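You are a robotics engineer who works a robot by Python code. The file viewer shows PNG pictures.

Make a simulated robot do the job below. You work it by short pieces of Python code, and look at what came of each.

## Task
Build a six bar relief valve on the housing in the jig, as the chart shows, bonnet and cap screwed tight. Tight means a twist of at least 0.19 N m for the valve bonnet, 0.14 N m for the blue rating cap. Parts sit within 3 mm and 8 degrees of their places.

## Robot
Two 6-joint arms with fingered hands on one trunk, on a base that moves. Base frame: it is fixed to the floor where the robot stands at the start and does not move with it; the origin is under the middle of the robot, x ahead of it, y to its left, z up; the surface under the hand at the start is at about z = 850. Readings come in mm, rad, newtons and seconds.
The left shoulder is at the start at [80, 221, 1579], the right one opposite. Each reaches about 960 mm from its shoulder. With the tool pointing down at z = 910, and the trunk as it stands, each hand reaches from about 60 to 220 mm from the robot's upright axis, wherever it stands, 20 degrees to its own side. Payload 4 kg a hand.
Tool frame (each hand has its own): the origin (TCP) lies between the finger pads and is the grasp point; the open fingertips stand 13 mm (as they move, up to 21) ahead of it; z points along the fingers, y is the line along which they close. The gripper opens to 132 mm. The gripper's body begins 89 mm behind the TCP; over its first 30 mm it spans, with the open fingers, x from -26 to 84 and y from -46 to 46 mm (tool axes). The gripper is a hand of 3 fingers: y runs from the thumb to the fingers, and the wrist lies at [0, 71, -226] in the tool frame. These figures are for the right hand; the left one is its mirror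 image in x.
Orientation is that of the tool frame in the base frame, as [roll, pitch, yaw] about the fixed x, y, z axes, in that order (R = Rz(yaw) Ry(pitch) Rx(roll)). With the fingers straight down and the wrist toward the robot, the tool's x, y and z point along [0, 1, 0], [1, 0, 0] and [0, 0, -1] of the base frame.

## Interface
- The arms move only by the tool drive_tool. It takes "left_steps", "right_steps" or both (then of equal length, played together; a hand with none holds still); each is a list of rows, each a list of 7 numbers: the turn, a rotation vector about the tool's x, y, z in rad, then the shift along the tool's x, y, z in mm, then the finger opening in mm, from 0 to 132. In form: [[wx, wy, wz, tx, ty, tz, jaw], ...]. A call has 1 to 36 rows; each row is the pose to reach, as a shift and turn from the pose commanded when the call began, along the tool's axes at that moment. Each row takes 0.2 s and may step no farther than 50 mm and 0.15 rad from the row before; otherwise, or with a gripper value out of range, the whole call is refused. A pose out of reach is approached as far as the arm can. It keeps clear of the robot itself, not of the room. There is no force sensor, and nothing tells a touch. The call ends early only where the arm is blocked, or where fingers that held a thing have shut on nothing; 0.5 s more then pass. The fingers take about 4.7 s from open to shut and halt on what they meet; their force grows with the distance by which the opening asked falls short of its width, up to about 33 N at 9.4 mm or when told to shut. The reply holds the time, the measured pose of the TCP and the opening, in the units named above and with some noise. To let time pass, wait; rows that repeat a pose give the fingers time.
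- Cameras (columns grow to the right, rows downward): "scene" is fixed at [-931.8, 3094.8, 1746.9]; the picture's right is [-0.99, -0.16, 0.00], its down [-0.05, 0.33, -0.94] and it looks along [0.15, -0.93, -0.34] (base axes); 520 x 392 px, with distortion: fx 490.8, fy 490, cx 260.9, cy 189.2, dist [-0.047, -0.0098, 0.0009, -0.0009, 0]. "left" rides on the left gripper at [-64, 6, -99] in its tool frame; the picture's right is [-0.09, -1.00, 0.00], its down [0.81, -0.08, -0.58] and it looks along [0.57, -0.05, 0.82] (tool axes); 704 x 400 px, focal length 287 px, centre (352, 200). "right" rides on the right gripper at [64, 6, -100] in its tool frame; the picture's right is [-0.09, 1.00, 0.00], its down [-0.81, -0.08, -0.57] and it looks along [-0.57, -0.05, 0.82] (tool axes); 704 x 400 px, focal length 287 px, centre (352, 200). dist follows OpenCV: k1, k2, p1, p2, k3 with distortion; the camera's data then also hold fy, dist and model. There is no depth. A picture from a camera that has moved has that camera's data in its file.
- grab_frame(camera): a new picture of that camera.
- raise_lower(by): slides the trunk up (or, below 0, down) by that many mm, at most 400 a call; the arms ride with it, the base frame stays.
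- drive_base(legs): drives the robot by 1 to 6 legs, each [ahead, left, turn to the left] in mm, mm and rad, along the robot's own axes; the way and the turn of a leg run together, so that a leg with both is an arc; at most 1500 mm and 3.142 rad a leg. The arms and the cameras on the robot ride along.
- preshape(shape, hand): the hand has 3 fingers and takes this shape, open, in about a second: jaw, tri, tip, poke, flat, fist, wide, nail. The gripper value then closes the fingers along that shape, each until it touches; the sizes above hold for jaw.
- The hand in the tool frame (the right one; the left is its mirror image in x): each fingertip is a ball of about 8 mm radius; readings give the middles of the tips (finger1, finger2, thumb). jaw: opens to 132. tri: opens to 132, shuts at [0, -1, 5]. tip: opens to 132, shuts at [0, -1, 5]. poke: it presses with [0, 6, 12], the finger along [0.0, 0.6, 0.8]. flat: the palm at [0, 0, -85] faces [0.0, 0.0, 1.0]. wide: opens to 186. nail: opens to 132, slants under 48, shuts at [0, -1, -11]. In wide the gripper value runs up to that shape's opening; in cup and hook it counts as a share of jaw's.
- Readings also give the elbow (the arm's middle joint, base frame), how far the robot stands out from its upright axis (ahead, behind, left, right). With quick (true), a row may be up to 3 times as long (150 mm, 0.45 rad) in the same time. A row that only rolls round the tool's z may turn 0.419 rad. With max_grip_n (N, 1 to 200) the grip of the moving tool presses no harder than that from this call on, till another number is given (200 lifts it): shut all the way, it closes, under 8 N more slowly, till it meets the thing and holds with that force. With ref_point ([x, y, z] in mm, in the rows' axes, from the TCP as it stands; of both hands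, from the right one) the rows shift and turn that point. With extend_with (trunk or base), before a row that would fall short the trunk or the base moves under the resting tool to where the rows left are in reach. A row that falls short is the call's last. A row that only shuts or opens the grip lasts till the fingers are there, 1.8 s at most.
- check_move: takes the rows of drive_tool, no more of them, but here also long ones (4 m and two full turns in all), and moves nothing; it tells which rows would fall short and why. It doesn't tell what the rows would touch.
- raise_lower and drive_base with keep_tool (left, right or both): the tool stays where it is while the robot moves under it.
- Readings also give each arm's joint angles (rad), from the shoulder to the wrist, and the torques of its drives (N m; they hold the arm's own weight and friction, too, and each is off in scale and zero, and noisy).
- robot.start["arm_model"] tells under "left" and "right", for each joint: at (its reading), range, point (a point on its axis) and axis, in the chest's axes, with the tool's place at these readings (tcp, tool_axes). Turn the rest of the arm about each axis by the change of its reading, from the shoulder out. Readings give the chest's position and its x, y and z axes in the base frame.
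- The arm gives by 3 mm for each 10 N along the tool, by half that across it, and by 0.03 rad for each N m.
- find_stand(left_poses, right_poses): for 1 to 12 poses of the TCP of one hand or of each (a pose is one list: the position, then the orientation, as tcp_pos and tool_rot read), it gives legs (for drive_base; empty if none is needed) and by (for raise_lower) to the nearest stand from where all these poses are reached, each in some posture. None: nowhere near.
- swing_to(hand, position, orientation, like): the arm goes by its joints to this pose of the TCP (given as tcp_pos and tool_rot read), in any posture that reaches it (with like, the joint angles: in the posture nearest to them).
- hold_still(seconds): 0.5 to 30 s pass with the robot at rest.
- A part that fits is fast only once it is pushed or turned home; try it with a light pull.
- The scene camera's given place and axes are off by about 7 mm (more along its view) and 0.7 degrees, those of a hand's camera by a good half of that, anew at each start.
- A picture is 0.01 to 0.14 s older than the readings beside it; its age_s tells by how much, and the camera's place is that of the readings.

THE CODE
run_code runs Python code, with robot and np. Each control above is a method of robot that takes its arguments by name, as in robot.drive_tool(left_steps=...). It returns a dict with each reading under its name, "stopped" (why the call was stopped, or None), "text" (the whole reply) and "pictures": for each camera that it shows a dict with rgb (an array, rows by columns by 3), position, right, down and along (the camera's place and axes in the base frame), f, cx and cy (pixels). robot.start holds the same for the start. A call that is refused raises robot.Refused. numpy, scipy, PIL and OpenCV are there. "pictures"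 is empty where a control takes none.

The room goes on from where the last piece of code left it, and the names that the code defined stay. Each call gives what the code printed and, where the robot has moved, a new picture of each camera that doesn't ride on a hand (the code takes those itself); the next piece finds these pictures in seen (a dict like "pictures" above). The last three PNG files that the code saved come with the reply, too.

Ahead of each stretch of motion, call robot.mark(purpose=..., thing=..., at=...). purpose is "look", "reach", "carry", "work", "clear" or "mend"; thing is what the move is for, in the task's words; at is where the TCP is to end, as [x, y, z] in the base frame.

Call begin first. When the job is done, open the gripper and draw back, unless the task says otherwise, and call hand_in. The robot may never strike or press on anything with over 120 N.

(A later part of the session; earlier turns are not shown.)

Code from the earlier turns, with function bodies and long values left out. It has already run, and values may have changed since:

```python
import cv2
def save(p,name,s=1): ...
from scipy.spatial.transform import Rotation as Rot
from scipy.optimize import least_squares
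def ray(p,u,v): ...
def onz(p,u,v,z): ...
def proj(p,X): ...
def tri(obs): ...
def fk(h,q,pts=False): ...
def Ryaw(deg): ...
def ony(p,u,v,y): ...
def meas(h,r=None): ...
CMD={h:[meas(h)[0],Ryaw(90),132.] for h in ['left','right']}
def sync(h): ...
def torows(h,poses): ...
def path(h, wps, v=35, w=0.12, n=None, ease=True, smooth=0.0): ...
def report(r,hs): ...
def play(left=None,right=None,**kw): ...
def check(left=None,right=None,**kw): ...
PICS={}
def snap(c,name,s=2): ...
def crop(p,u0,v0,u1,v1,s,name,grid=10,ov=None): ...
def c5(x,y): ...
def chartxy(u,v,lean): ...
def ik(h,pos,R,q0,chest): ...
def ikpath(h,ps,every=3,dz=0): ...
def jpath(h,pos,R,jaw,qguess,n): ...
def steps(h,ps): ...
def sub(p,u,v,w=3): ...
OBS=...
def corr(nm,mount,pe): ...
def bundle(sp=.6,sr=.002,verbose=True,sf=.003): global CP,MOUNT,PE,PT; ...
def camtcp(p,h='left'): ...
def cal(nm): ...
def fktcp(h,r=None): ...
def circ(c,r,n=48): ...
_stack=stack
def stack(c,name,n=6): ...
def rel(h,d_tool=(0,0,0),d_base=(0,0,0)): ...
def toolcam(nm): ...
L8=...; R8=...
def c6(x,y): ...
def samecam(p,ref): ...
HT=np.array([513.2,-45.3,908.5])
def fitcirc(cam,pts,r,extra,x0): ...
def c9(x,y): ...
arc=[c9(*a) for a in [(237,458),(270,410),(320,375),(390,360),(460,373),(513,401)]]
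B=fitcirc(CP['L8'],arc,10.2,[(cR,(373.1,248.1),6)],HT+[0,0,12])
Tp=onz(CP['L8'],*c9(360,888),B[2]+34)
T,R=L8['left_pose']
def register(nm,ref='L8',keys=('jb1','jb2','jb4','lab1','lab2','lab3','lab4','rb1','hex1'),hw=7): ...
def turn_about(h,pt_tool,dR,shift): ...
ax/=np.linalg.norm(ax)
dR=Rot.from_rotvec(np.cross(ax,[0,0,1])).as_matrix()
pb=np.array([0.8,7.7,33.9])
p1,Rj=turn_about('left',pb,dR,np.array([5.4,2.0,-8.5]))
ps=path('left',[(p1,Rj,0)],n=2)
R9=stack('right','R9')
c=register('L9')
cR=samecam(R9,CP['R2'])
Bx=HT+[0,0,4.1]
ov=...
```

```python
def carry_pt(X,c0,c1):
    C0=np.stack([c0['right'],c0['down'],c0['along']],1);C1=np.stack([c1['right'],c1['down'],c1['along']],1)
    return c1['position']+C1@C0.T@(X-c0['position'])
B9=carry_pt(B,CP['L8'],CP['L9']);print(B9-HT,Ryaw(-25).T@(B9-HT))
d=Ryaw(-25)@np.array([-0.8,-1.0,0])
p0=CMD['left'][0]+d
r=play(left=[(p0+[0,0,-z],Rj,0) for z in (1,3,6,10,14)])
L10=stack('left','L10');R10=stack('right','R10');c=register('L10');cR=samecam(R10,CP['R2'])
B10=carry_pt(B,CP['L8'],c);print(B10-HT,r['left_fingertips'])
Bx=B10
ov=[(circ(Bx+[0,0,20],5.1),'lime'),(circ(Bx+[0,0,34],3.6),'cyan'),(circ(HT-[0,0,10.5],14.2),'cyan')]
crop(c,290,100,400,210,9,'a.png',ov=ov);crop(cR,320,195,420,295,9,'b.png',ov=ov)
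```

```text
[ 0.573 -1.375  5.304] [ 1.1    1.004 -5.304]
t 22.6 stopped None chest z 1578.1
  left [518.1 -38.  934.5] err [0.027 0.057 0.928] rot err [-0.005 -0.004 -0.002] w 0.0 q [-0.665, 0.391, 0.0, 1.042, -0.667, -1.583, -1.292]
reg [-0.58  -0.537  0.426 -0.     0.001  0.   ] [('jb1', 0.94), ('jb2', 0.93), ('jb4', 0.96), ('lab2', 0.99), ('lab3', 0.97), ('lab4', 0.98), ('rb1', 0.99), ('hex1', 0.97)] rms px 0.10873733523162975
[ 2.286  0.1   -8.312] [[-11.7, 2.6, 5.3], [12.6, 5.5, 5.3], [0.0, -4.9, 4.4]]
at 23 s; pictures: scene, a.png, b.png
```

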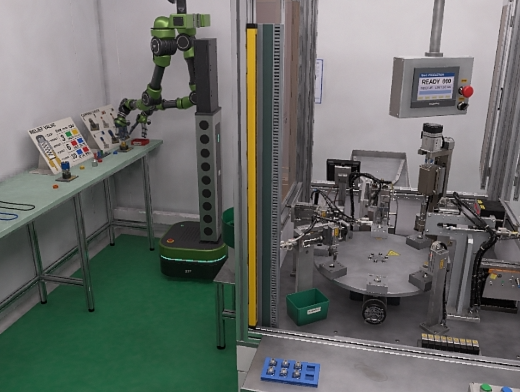

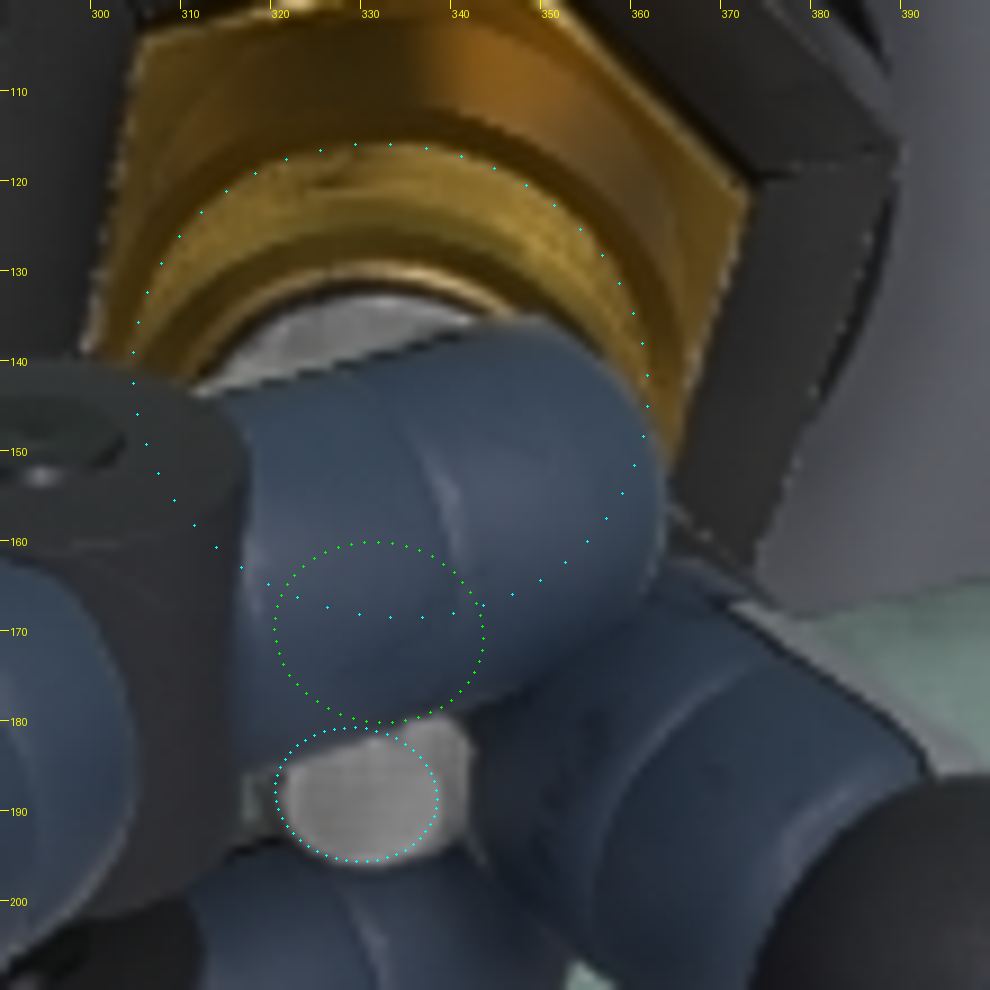

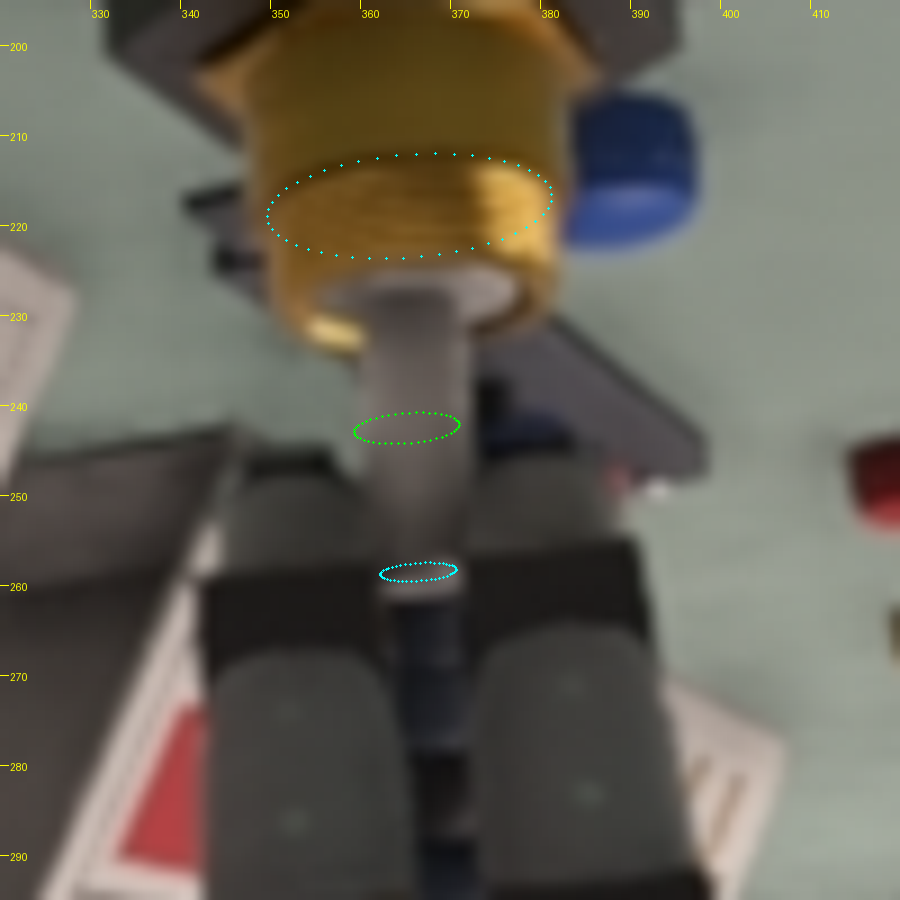

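```python
p0=CMD['left'][0]+[-1.9,0,0]
r=play(left=[(p0+[0,0,-z],Rj,0) for z in (3,7,10.2)])
Ra=stack('right','R11a',3)
robot.mark(purpose='clear',thing='poppet',at=[516,-38,950])
p0=CMD['left'][0]
r=play(left=[(p0,Rj,22)])
print(r['left_fingertips'])
L11=stack('left','L11');R11=stack('right','R11');c=register('L11');cR=samecam(R11,CP['R2'])
ov=[(circ(HT+[0,0,16],3.6),'cyan'),(circ(HT-[0,0,10.5],14.2),'cyan')]
crop(c,290,100,400,210,9,'a.png',ov=ov);crop(cR,320,195,420,295,9,'b.png',ov=ov);crop(samecam(Ra,CP['R2']),320,195,420,295,9,'c.png',ov=ov)
```

```text
t 23.5 stopped None chest z 1578.1
  left [517.2 -37.8 925. ] err [1.027 0.257 1.628] rot err [-0.005 -0.004 -0.002] w 0.0 q [-0.667, 0.396, 0.0, 1.007, -0.667, -1.559, -1.271]
t 24.9 stopped None chest z 1578.1
  left [517.2 -37.6 925.2] err [1.027 0.457 1.828] rot err [-0.004 -0.003 -0.002] w 22.9 q [-0.667, 0.396, 0.0, 1.007, -0.667, -1.559, -1.271]
[[-11.7, 20.6, 5.2], [11.8, 20.0, 5.1], [-0.1, -20.5, 3.6]]
reg [ 0.301 -0.831  0.154 -0.002 -0.    -0.001] [('jb1', 0.95), ('jb2', 0.92), ('jb4', 0.95), ('lab1', 0.9), ('lab2', 0.99), ('lab3', 0.96), ('lab4', 0.98), ('rb1', 0.98), ('hex1', 0.97)] rms px 0.22097610754645397
at 26 s; pictures: scene, a.png, b.png, c.png
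```

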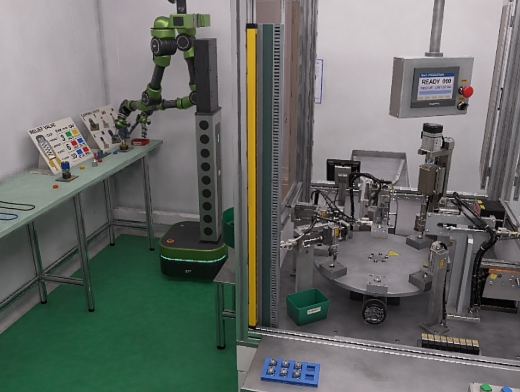

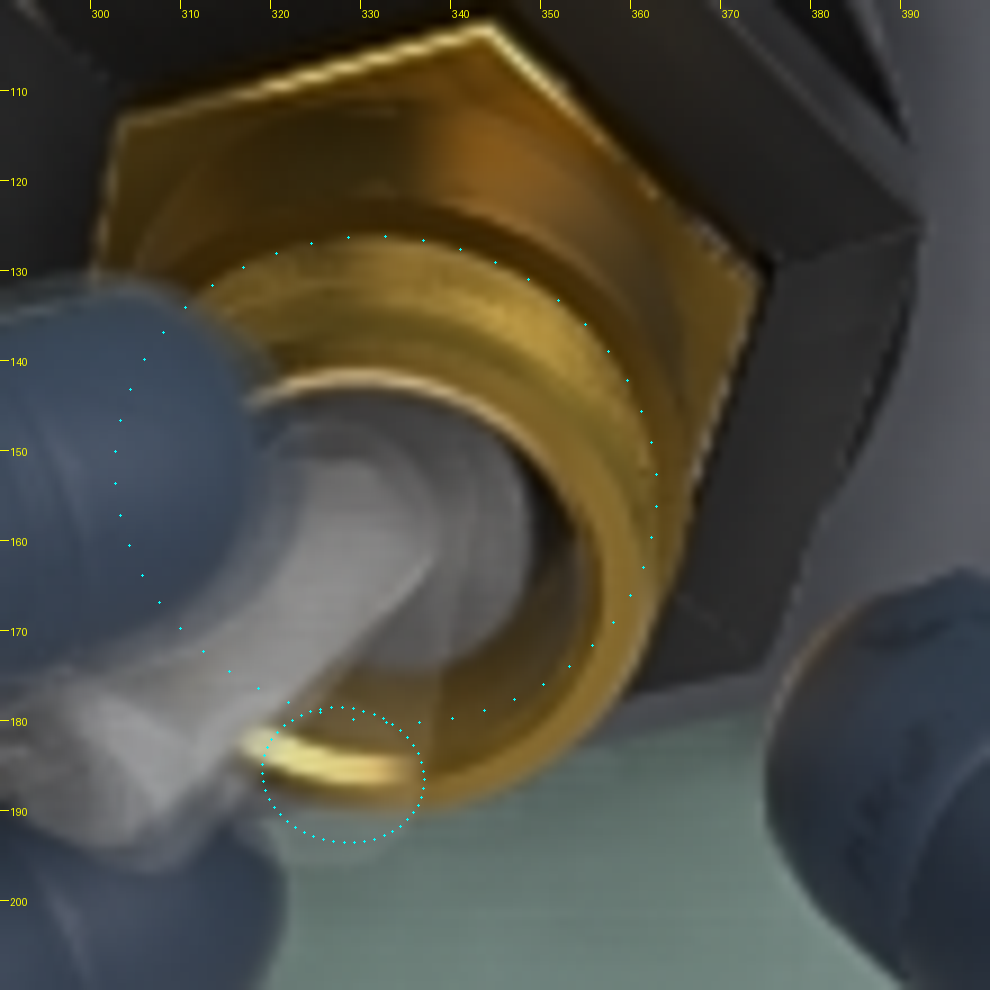

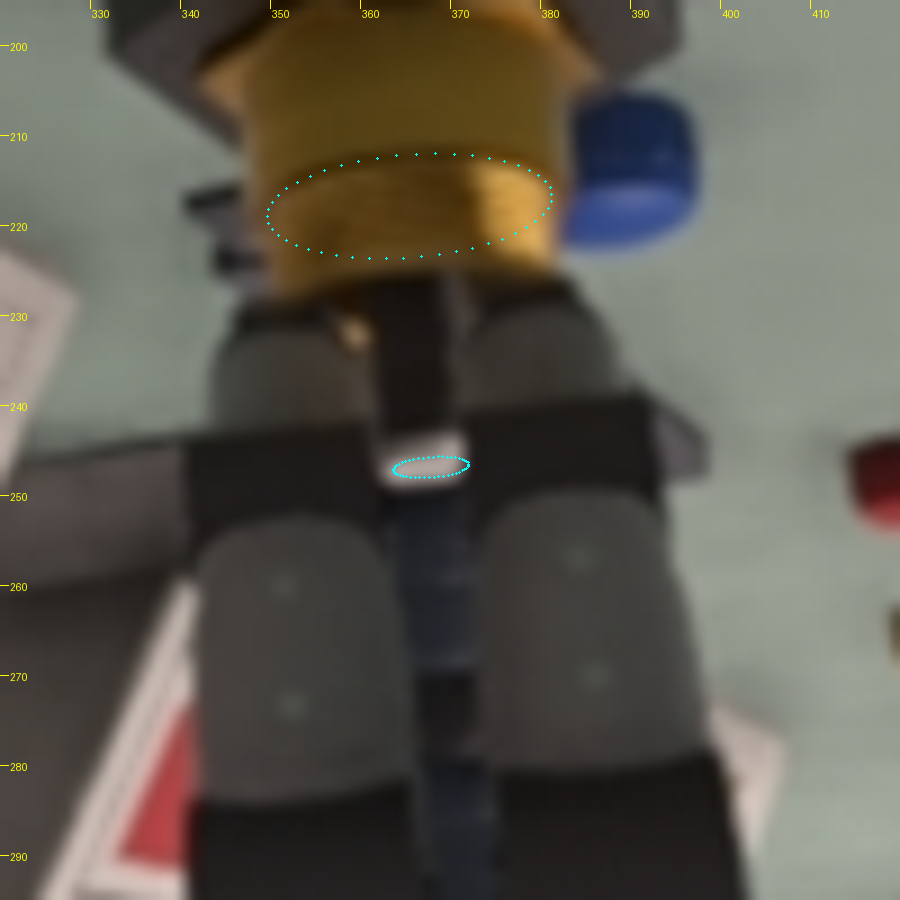

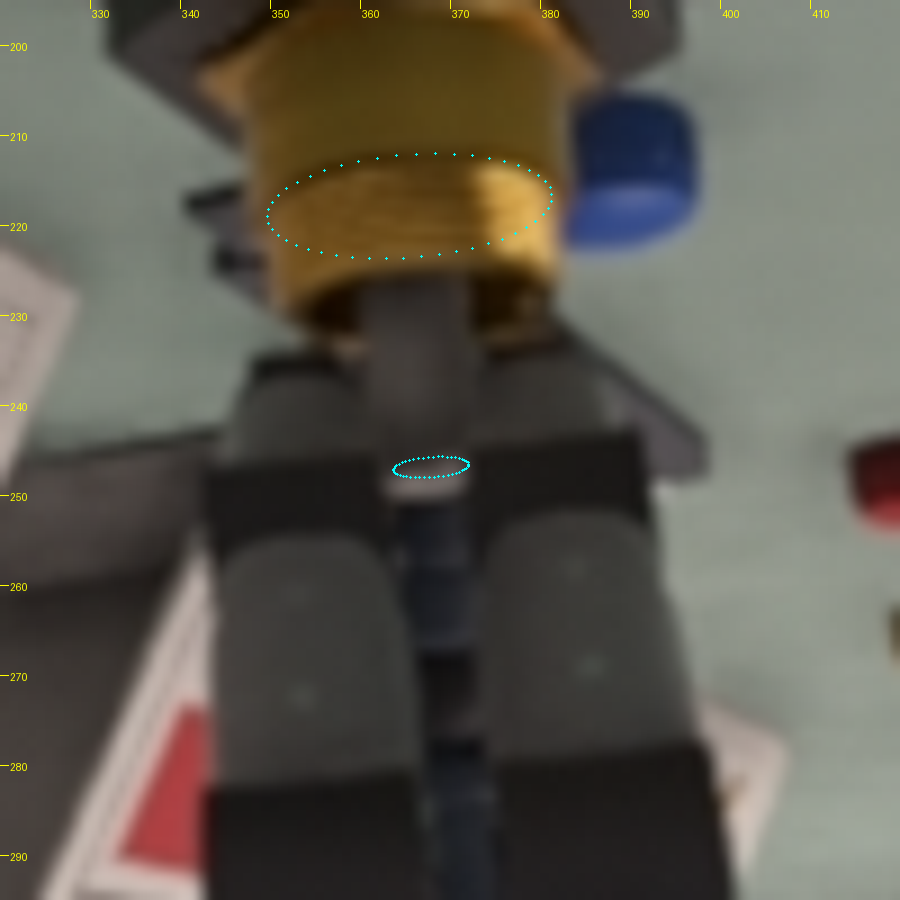

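```python
L11=stack('left','L11');R11=stack('right','R11');c=register('L11');cR=samecam(R11,CP['R2'])
crop(c,250,100,400,230,8,'a.png',ov=ov);crop(cR,320,195,420,295,9,'b.png',ov=ov)
```

```text
reg [ 0.314 -0.873  0.07  -0.001 -0.001 -0.   ] [('jb1', 0.94), ('jb2', 0.92), ('jb4', 0.95), ('lab1', 0.88), ('lab2', 0.99), ('lab3', 0.95), ('lab4', 0.98), ('rb1', 0.98), ('hex1', 0.96)] rms px 0.20786702657427547
at 26 s; pictures: a.png, b.png
```

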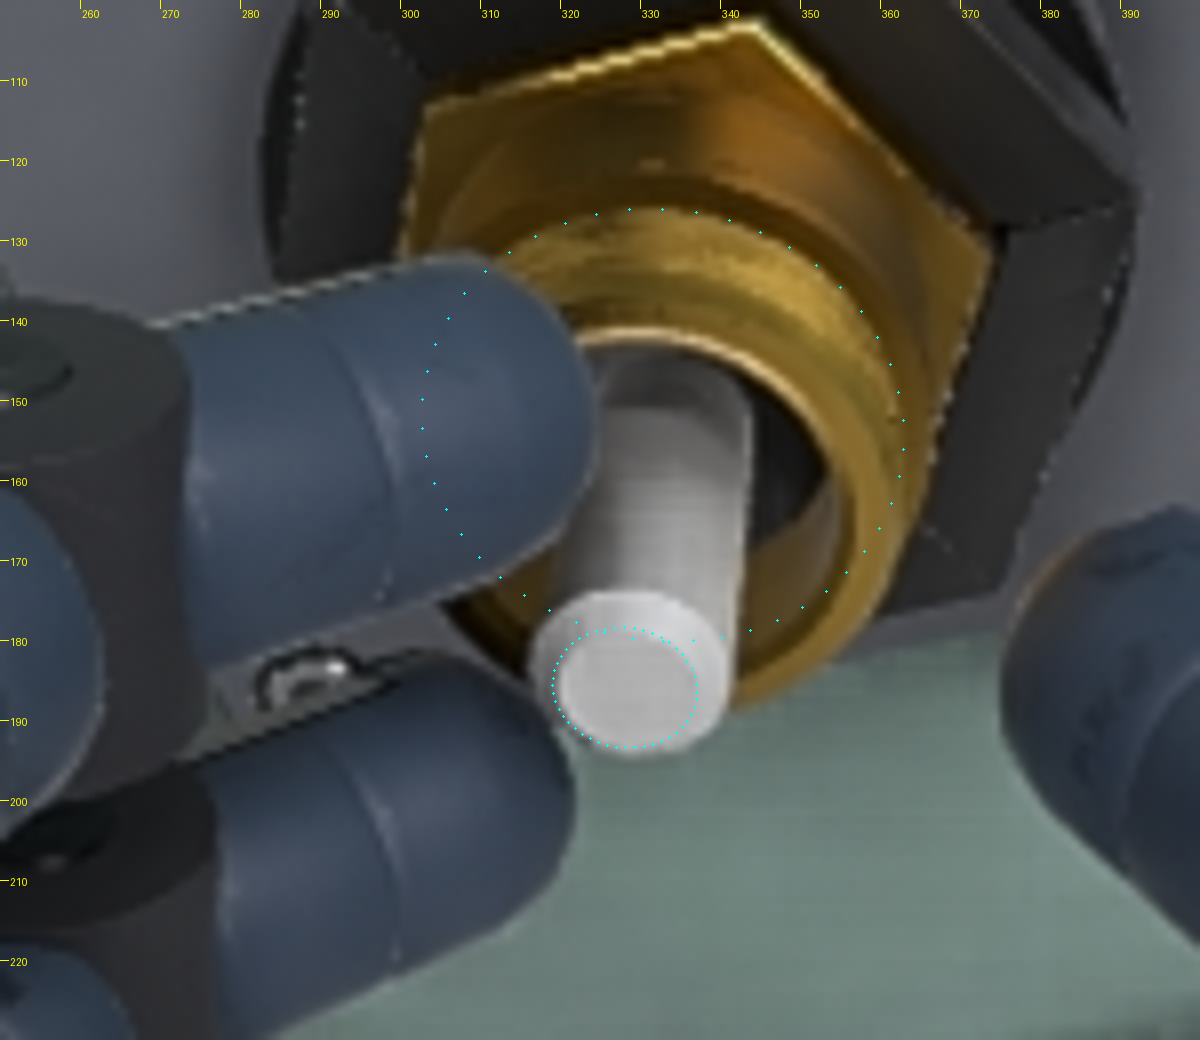

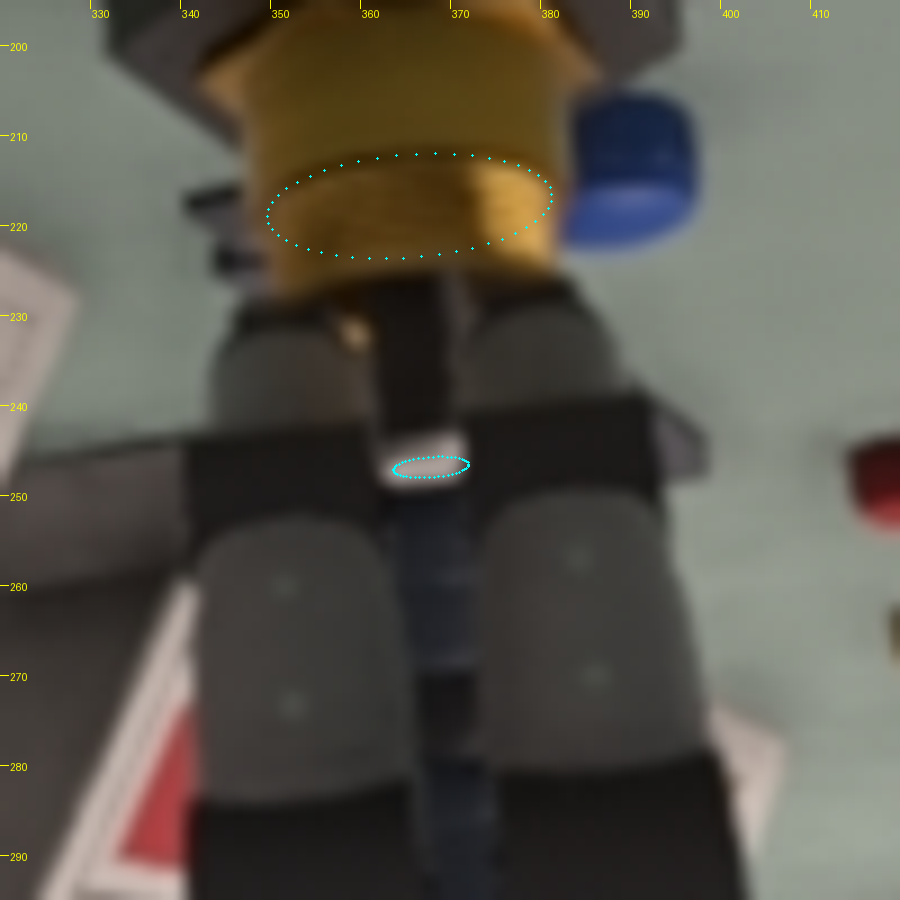

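```python
def stack(c,name,n=5):
    for _ in range(3): robot.grab_frame(camera=c)
    p=_stack(c,name,n)
    if c!='scene': p[c+'_pose']=(camtcp(p,c),p[c+'_pose'][1])
    return p
SP=PT['spring'].copy()
crop(CP['L2'],90,100,210,190,9,'c.png',ov=[(circ(SP-[0,0,1],8.8),'cyan'),(circ(SP-[0,0,1],5.8),'cyan'),(circ(SP-[0,0,35],8.8),'lime')])
Rs=Ryaw(-72);OFF=np.array([1.3,0,1.2])
gs=SP-Rs@[0,2.3,-3.5]
p0=CMD['left'][0]
ps=path('left',[(p0+[0,0,24],Rj,27),(p0+[15,40,32],Ryaw(-33),28),(gs-OFF+[-8,-22,42],Rs,28),(gs-OFF+[0,0,24],Rs,28)],v=32,smooth=.6)
ps=[(p0+[0,0,5],Rj,26)]+ps
steps('left',ps);ikpath('left',ps)
print([p.round().tolist() for p,_,_ in ps])
r=check(left=ps+[(gs-OFF,Rs,28)])
if 'every row is in reach' in r['text']:
    robot.mark(purpose='reach',thing='red spring',at=gs.round(1).tolist())
    r=play(left=ps);print(r['left_fingertips'])
    L12=stack('left','L12');c=cal('L12');save(L12,'l.png',2)
    T,R=L12['left_pose'];print(T,gs+[0,0,24],R.T@(SP-T))
    crop(c,270,90,450,230,7,'a.png',ov=[(circ(SP-[0,0,1],8.8),'cyan'),(circ(SP-[0,0,1],5.8),'cyan'),(circ(SP-[0,0,35],8.8),'lime')])
```

```text
max step 29.36546168919353 0.10163834825243945 12
0 [516. -38. 928.] [-0.67  0.4   1.01 -0.66 -1.57 -1.28] 0.0
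3 [533.   8. 954.] [-0.58  0.32  1.2  -0.7  -1.53 -1.55] 0.0
6 [562.  90. 942.] [-0.39  0.22  1.3  -0.64 -1.22 -1.95] 0.0
9 [591. 172. 930.] [-0.16  0.2   1.3  -0.42 -0.92 -2.46] 0.0
11 [604. 208. 910.] [-0.08  0.23  1.19 -0.35 -0.8  -2.59] 0.0
[[516.0, -38.0, 928.0], [516.0, -37.0, 937.0], [523.0, -20.0, 951.0], [533.0, 8.0, 954.0], [543.0, 35.0, 950.0], [552.0, 62.0, 946.0], [562.0, 90.0, 942.0], [572.0, 117.0, 938.0], [581.0, 145.0, 934.0], [591.0, 172.0, 930.0], [600.0, 197.0, 919.0], [604.0, 208.0, 910.0]]
every row is in reach
left fingertips at the last pose, as now bent (base frame): [[585.0, 213.0, 883.0], [591.0, 190.0, 883.0], [625.0, 213.0, 884.0]]
t 29.4 stopped None chest z 1579.0
  left [604.3 207.6 909.5] err [ 0.573 -0.052 -0.307] rot err [-0.001 -0.005 -0.003] w 27.5 q [-0.075, 0.227, 0.0, 1.204, -0.346, -0.792, -2.592]
[[-12.2, 22.1, 5.0], [11.5, 21.9, 4.4], [0.2, -23.2, 4.1]]
[603.298 209.877 909.419] [605.027 207.652 911.007] [ 2.598  1.421 18.913]
at 29 s; pictures: scene, c.png, l.png, a.png
```

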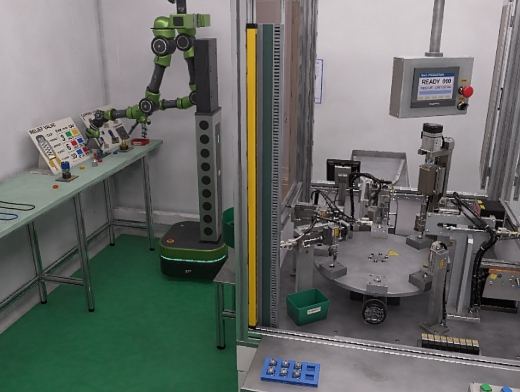

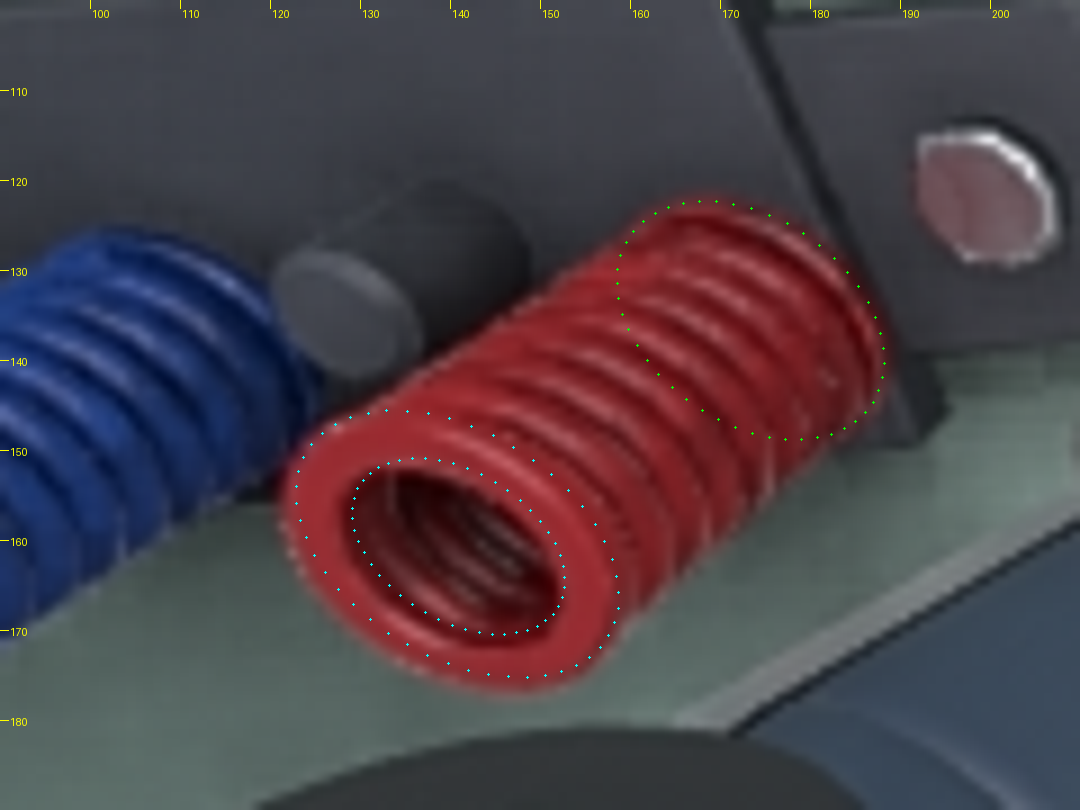

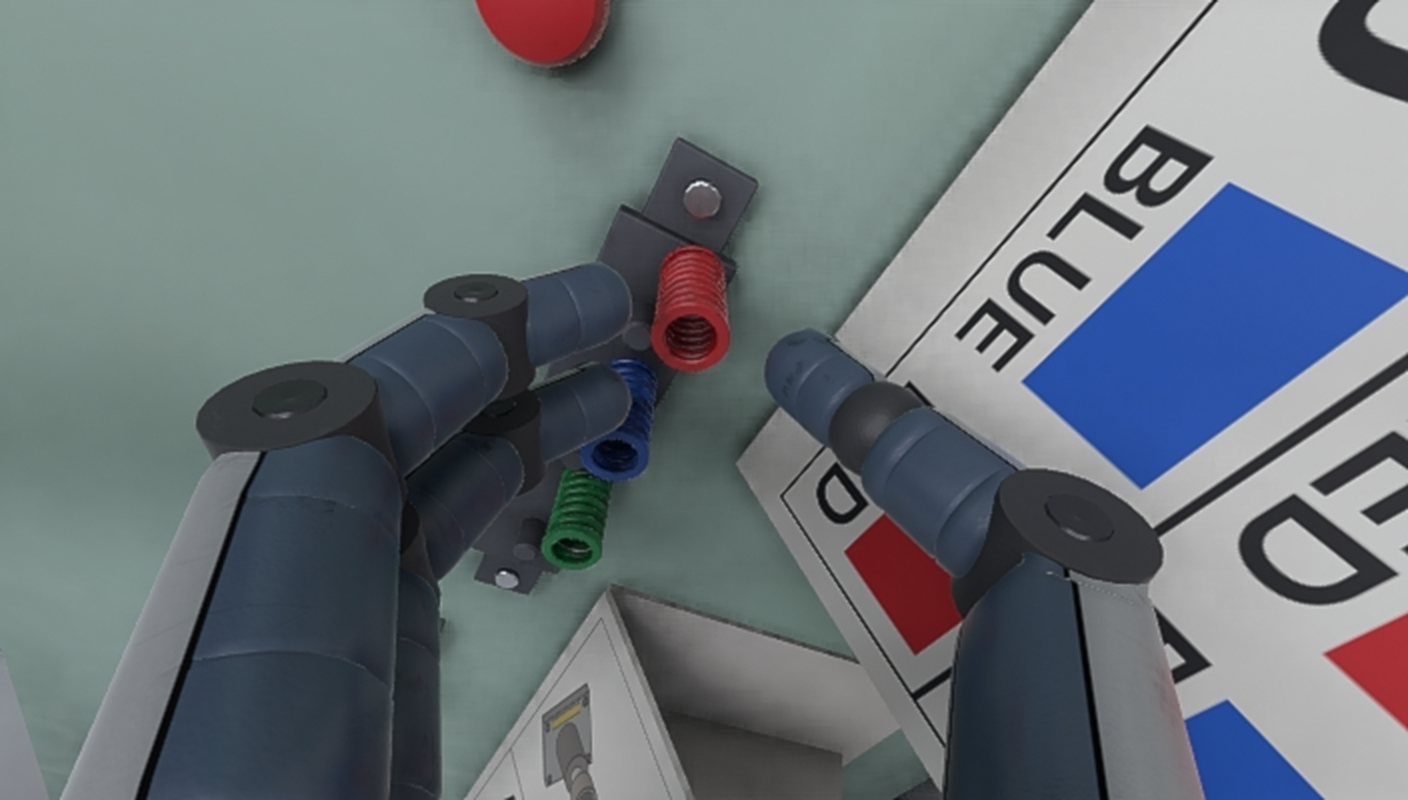

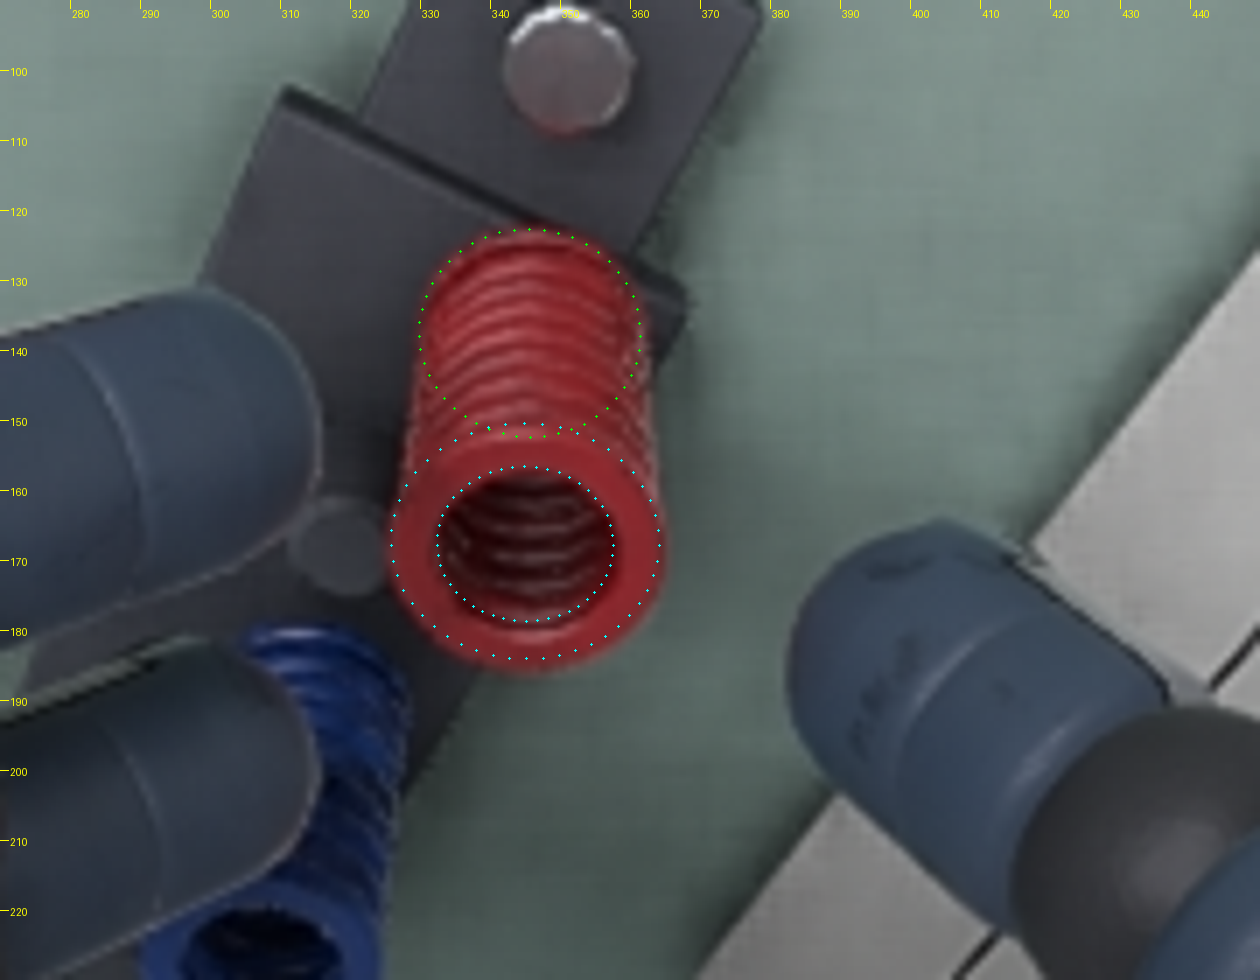

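```python
acc=[]
for nm in ['L0','L1','L2','L3','L8','L12']:
    c=corr(nm,MOUNT['L'],np.zeros(6));T,R=PICS[nm]['left_pose'];acc.append([R.T@(c['position']-T),R.T@c['right'],R.T@c['down'],R.T@c['along']])
TC=dict(zip(['position','right','down','along'],np.mean(acc,0)))
print('held stem top was',onz(toolcam('L8'),*c9(360,888),-0.5))
ps=path('left',[(rel('left',(1.8,-1.0,22)),Rs,24)],v=8)
r=play(left=ps)
L13=stack('left','L13');print(L13['left_pose'][0],r['left_fingertips'])
c=toolcam('L13');ovs=[(circ([0.8,2.3,-3],9.1),'cyan'),(circ([0.8,2.3,-3],5.9),'cyan'),(circ([0.8,2.3,32],9.1),'lime')]
crop(c,270,110,450,250,7,'a.png',ov=ovs)
```

```text
held stem top was [ 0.906  7.363 -0.5  ]
t 30.6 stopped None chest z 1579.0
  left [605.9 203.7 889.6] err [ 0.666 -2.549  1.793] rot err [-0.001 -0.003 -0.003] w 24.9 q [-0.08, 0.251, 0.0, 1.107, -0.375, -0.73, -2.548]
[604.878 206.51  888.943] [[-13.0, 19.4, 4.7], [12.3, 19.8, 6.8], [0.0, -21.1, 3.6]]
at 31 s; pictures: scene, a.png
```

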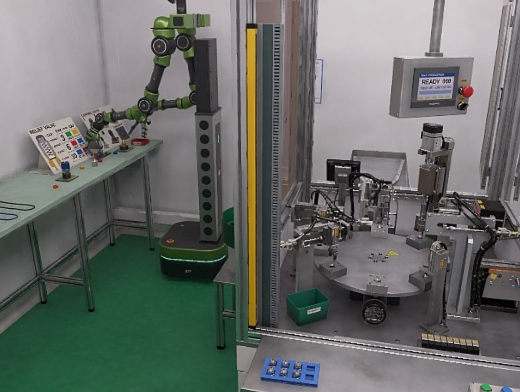

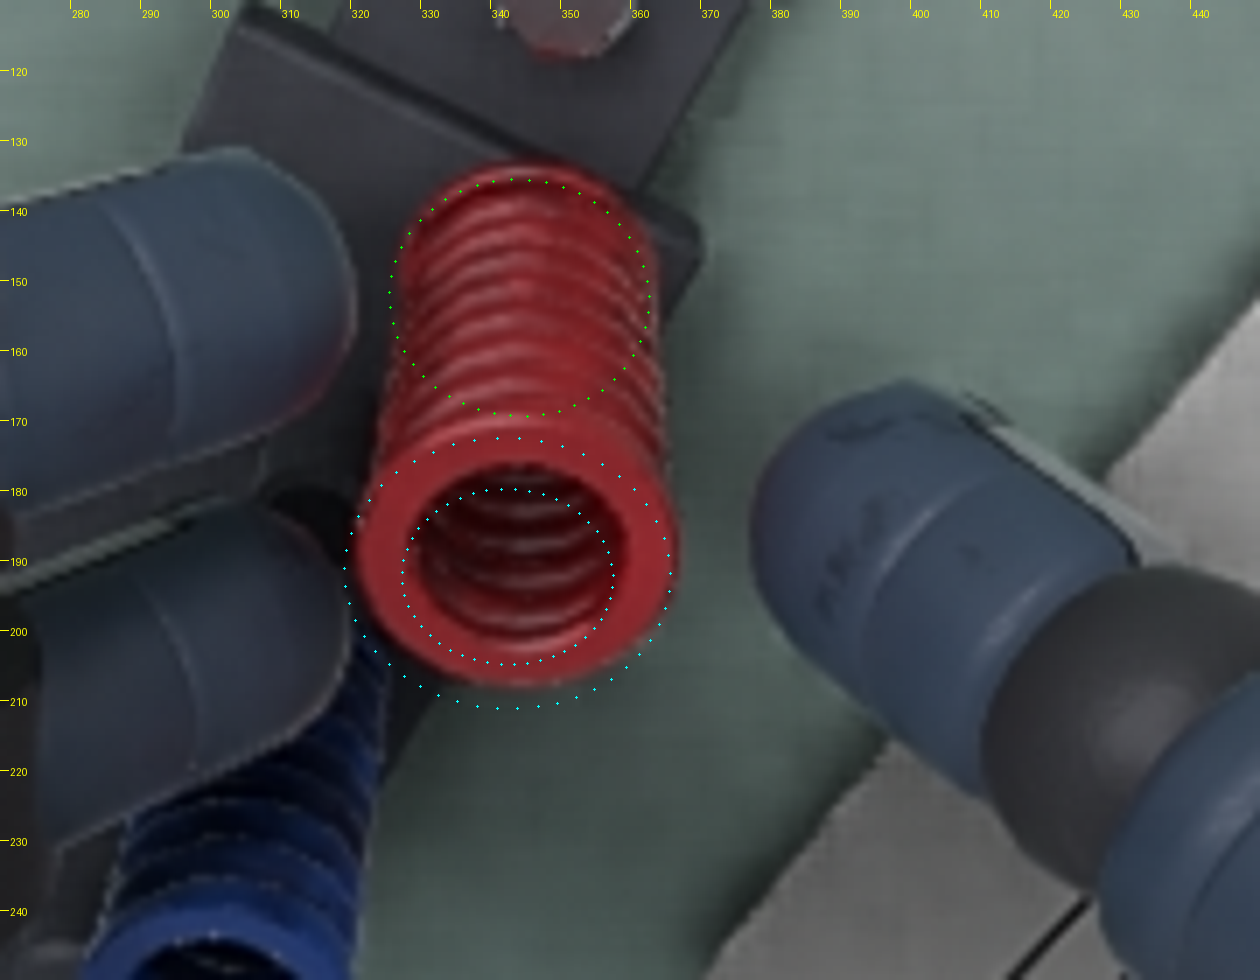

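```python
p0=rel('left',(0,-0.5,1.5))
r=play(left=[(p0,Rs,19),(p0,Rs,0)],max_grip_n=6)
L14=stack('left','L14');print(L14['left_pose'][0],r['left_fingertips'])
crop(toolcam('L14'),270,110,450,250,7,'a.png',ov=ovs)
```

```text
t 32.3 stopped None chest z 1579.0
  left [606.6 205.1 887.4] err [ 0.891 -1.304  1.093] rot err [-0.002 -0.003 -0.003] w 9.1 q [-0.08, 0.257, 0.0, 1.094, -0.379, -0.723, -2.545]
[606.209 205.716 887.207] [[-11.6, 12.7, 4.7], [12.9, 10.2, 4.9], [-0.6, -11.9, 2.2]]
at 32 s; pictures: scene, a.png
```

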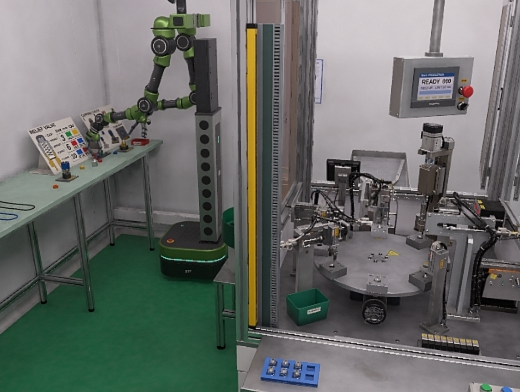

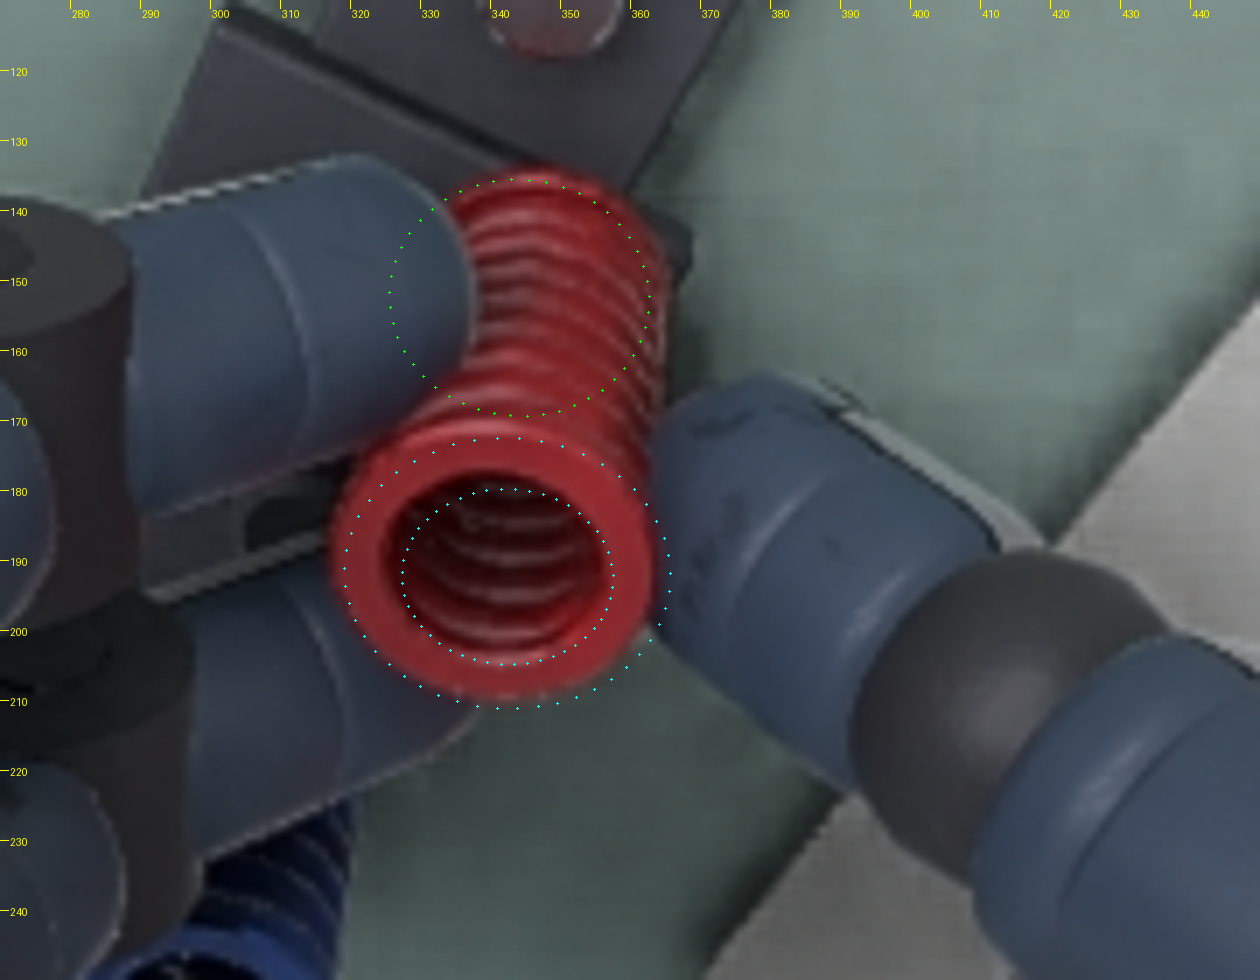

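```python
robot.mark(purpose='carry',thing='red spring',at=[514,-43,930])
p0=CMD['left'][0]
r=play(left=[(p0+[0,0,z],Rs,0) for z in (4,11,20,34,52)])
L15=stack('left','L15');print(L15['left_pose'][0],r['left_fingertips'])
crop(toolcam('L15'),270,110,450,250,7,'a.png',ov=ovs)
```

```text
t 33.9 stopped None chest z 1579.0
  left [605.2 207.9 939.4] err [-0.509  1.496  1.093] rot err [-0.002 -0.003 -0.003] w 8.5 q [-0.077, 0.215, 0.0, 1.309, -0.319, -0.881, -2.63]
[605.309 208.116 939.007] [[-11.6, 12.7, 4.7], [12.9, 10.2, 4.9], [0.3, -13.2, 4.3]]
at 34 s; pictures: scene, a.png
```

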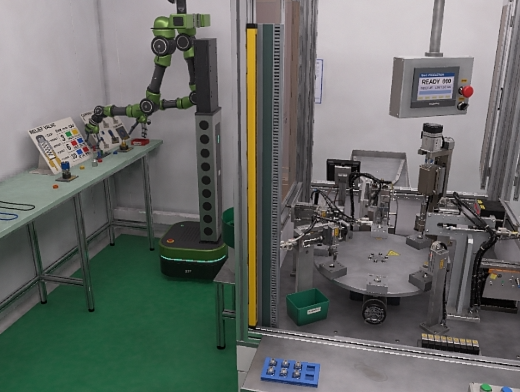

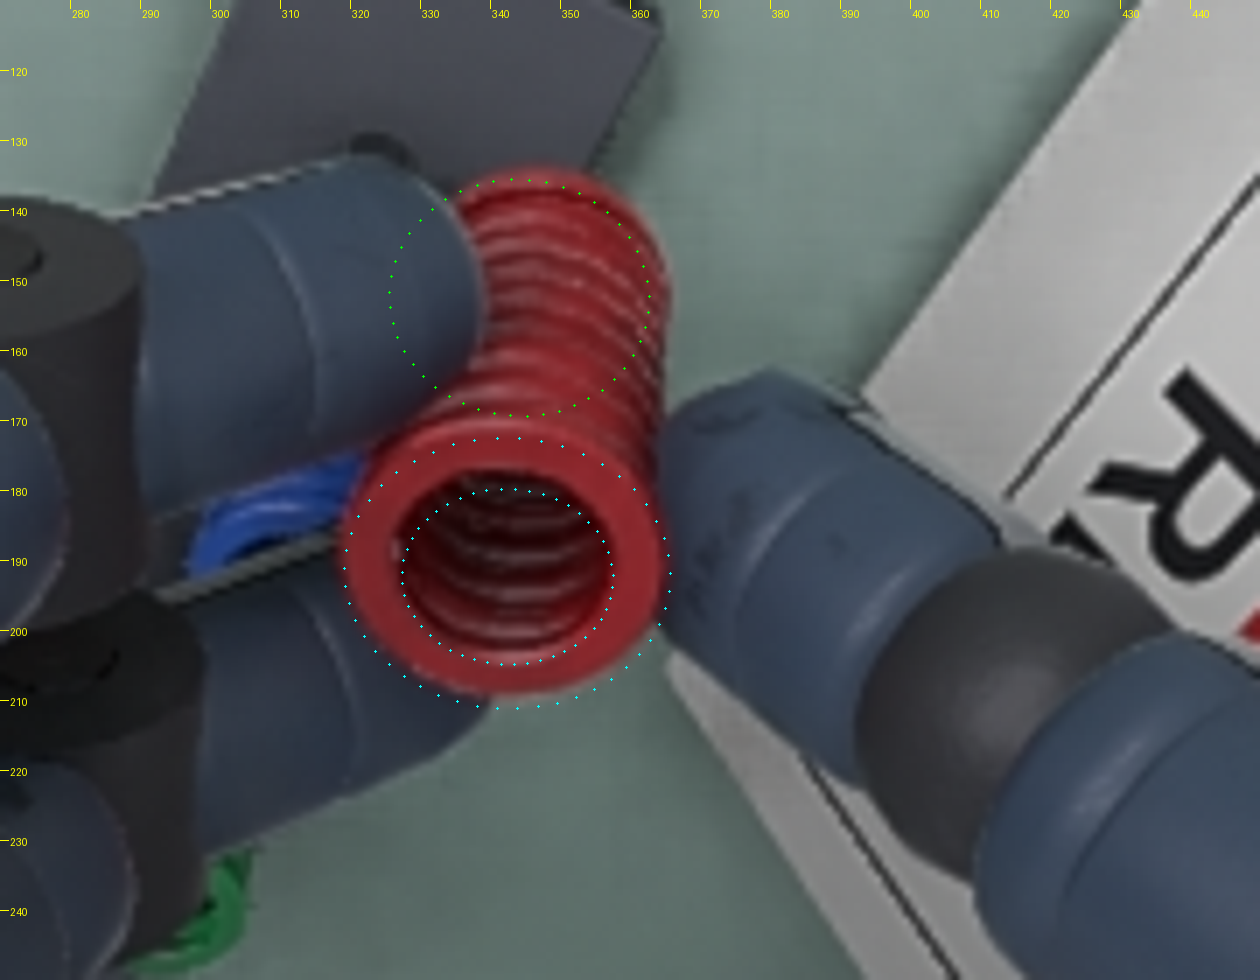

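```python
OFFj=B10-(np.array([518.07,-38.06,933.57])+Rj@pb);print(OFFj)
Rk=Ryaw(-25)@Rot.from_euler('x',-2.8,degrees=True).as_matrix()
sb=np.array([0,1.0,32])
tgt=HT+[0,0,16+10]-Rk@sb-OFFj+[1,0,0]
ps=path('left',[(CMD['left'][0]+[-15,-35,22],Ryaw(-66),0),(tgt+[10,28,6],Rk,0),(tgt,Rk,0)],v=36,smooth=1)
ps.append(ps[-1])
steps('left',ps);r=check(left=ps)
if 'every row is in reach' in r['text']:
    r=play(left=ps);print(r['left_fingertips'])
    L16=stack('left','L16');R16=stack('right','R16');c=register('L16');cR=samecam(R16,CP['R2'])
    Bx=HT+[0,0,26]
    ov=[(circ(Bx,9.1),'lime'),(circ(Bx+[0,0,35],9.1),'cyan'),(circ(HT+[0,0,16],3.6),'cyan'),(circ(HT-[0,0,10.5],14.2),'cyan')]
    crop(c,290,100,400,215,9,'a.png',ov=ov);crop(cR,320,205,420,315,9,'b.png',ov=ov)
```

```text
[-0.494  0.986  0.364]
max step 30.41931168789105 0.10720844348032205 11
every row is in reach
left fingertips at the last pose, as now bent (base frame): [[500.0, -51.0, 963.0], [523.0, -58.0, 963.0], [522.0, -32.0, 963.0]]
t 36.5 stopped None chest z 1579.0
  left [517.5 -45.7 966.1] err [ 1.723 -1.736  0.051] rot err [-0.    -0.001 -0.005] w 8.4 q [-0.658, 0.393, 0.0, 1.134, -0.634, -1.665, -1.368]
[[-11.6, 12.7, 4.7], [12.9, 10.2, 4.9], [0.3, -13.2, 4.3]]
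reg [-0.19  -0.487  0.774 -0.001 -0.     0.002] [('jb1', 0.96), ('jb2', 0.94), ('jb4', 0.94), ('lab1', 0.76), ('lab2', 0.99), ('lab3', 0.94), ('lab4', 0.96), ('rb1', 0.98), ('hex1', 0.96)] rms px 0.20109753885799317
at 36 s; pictures: scene, a.png, b.png
```

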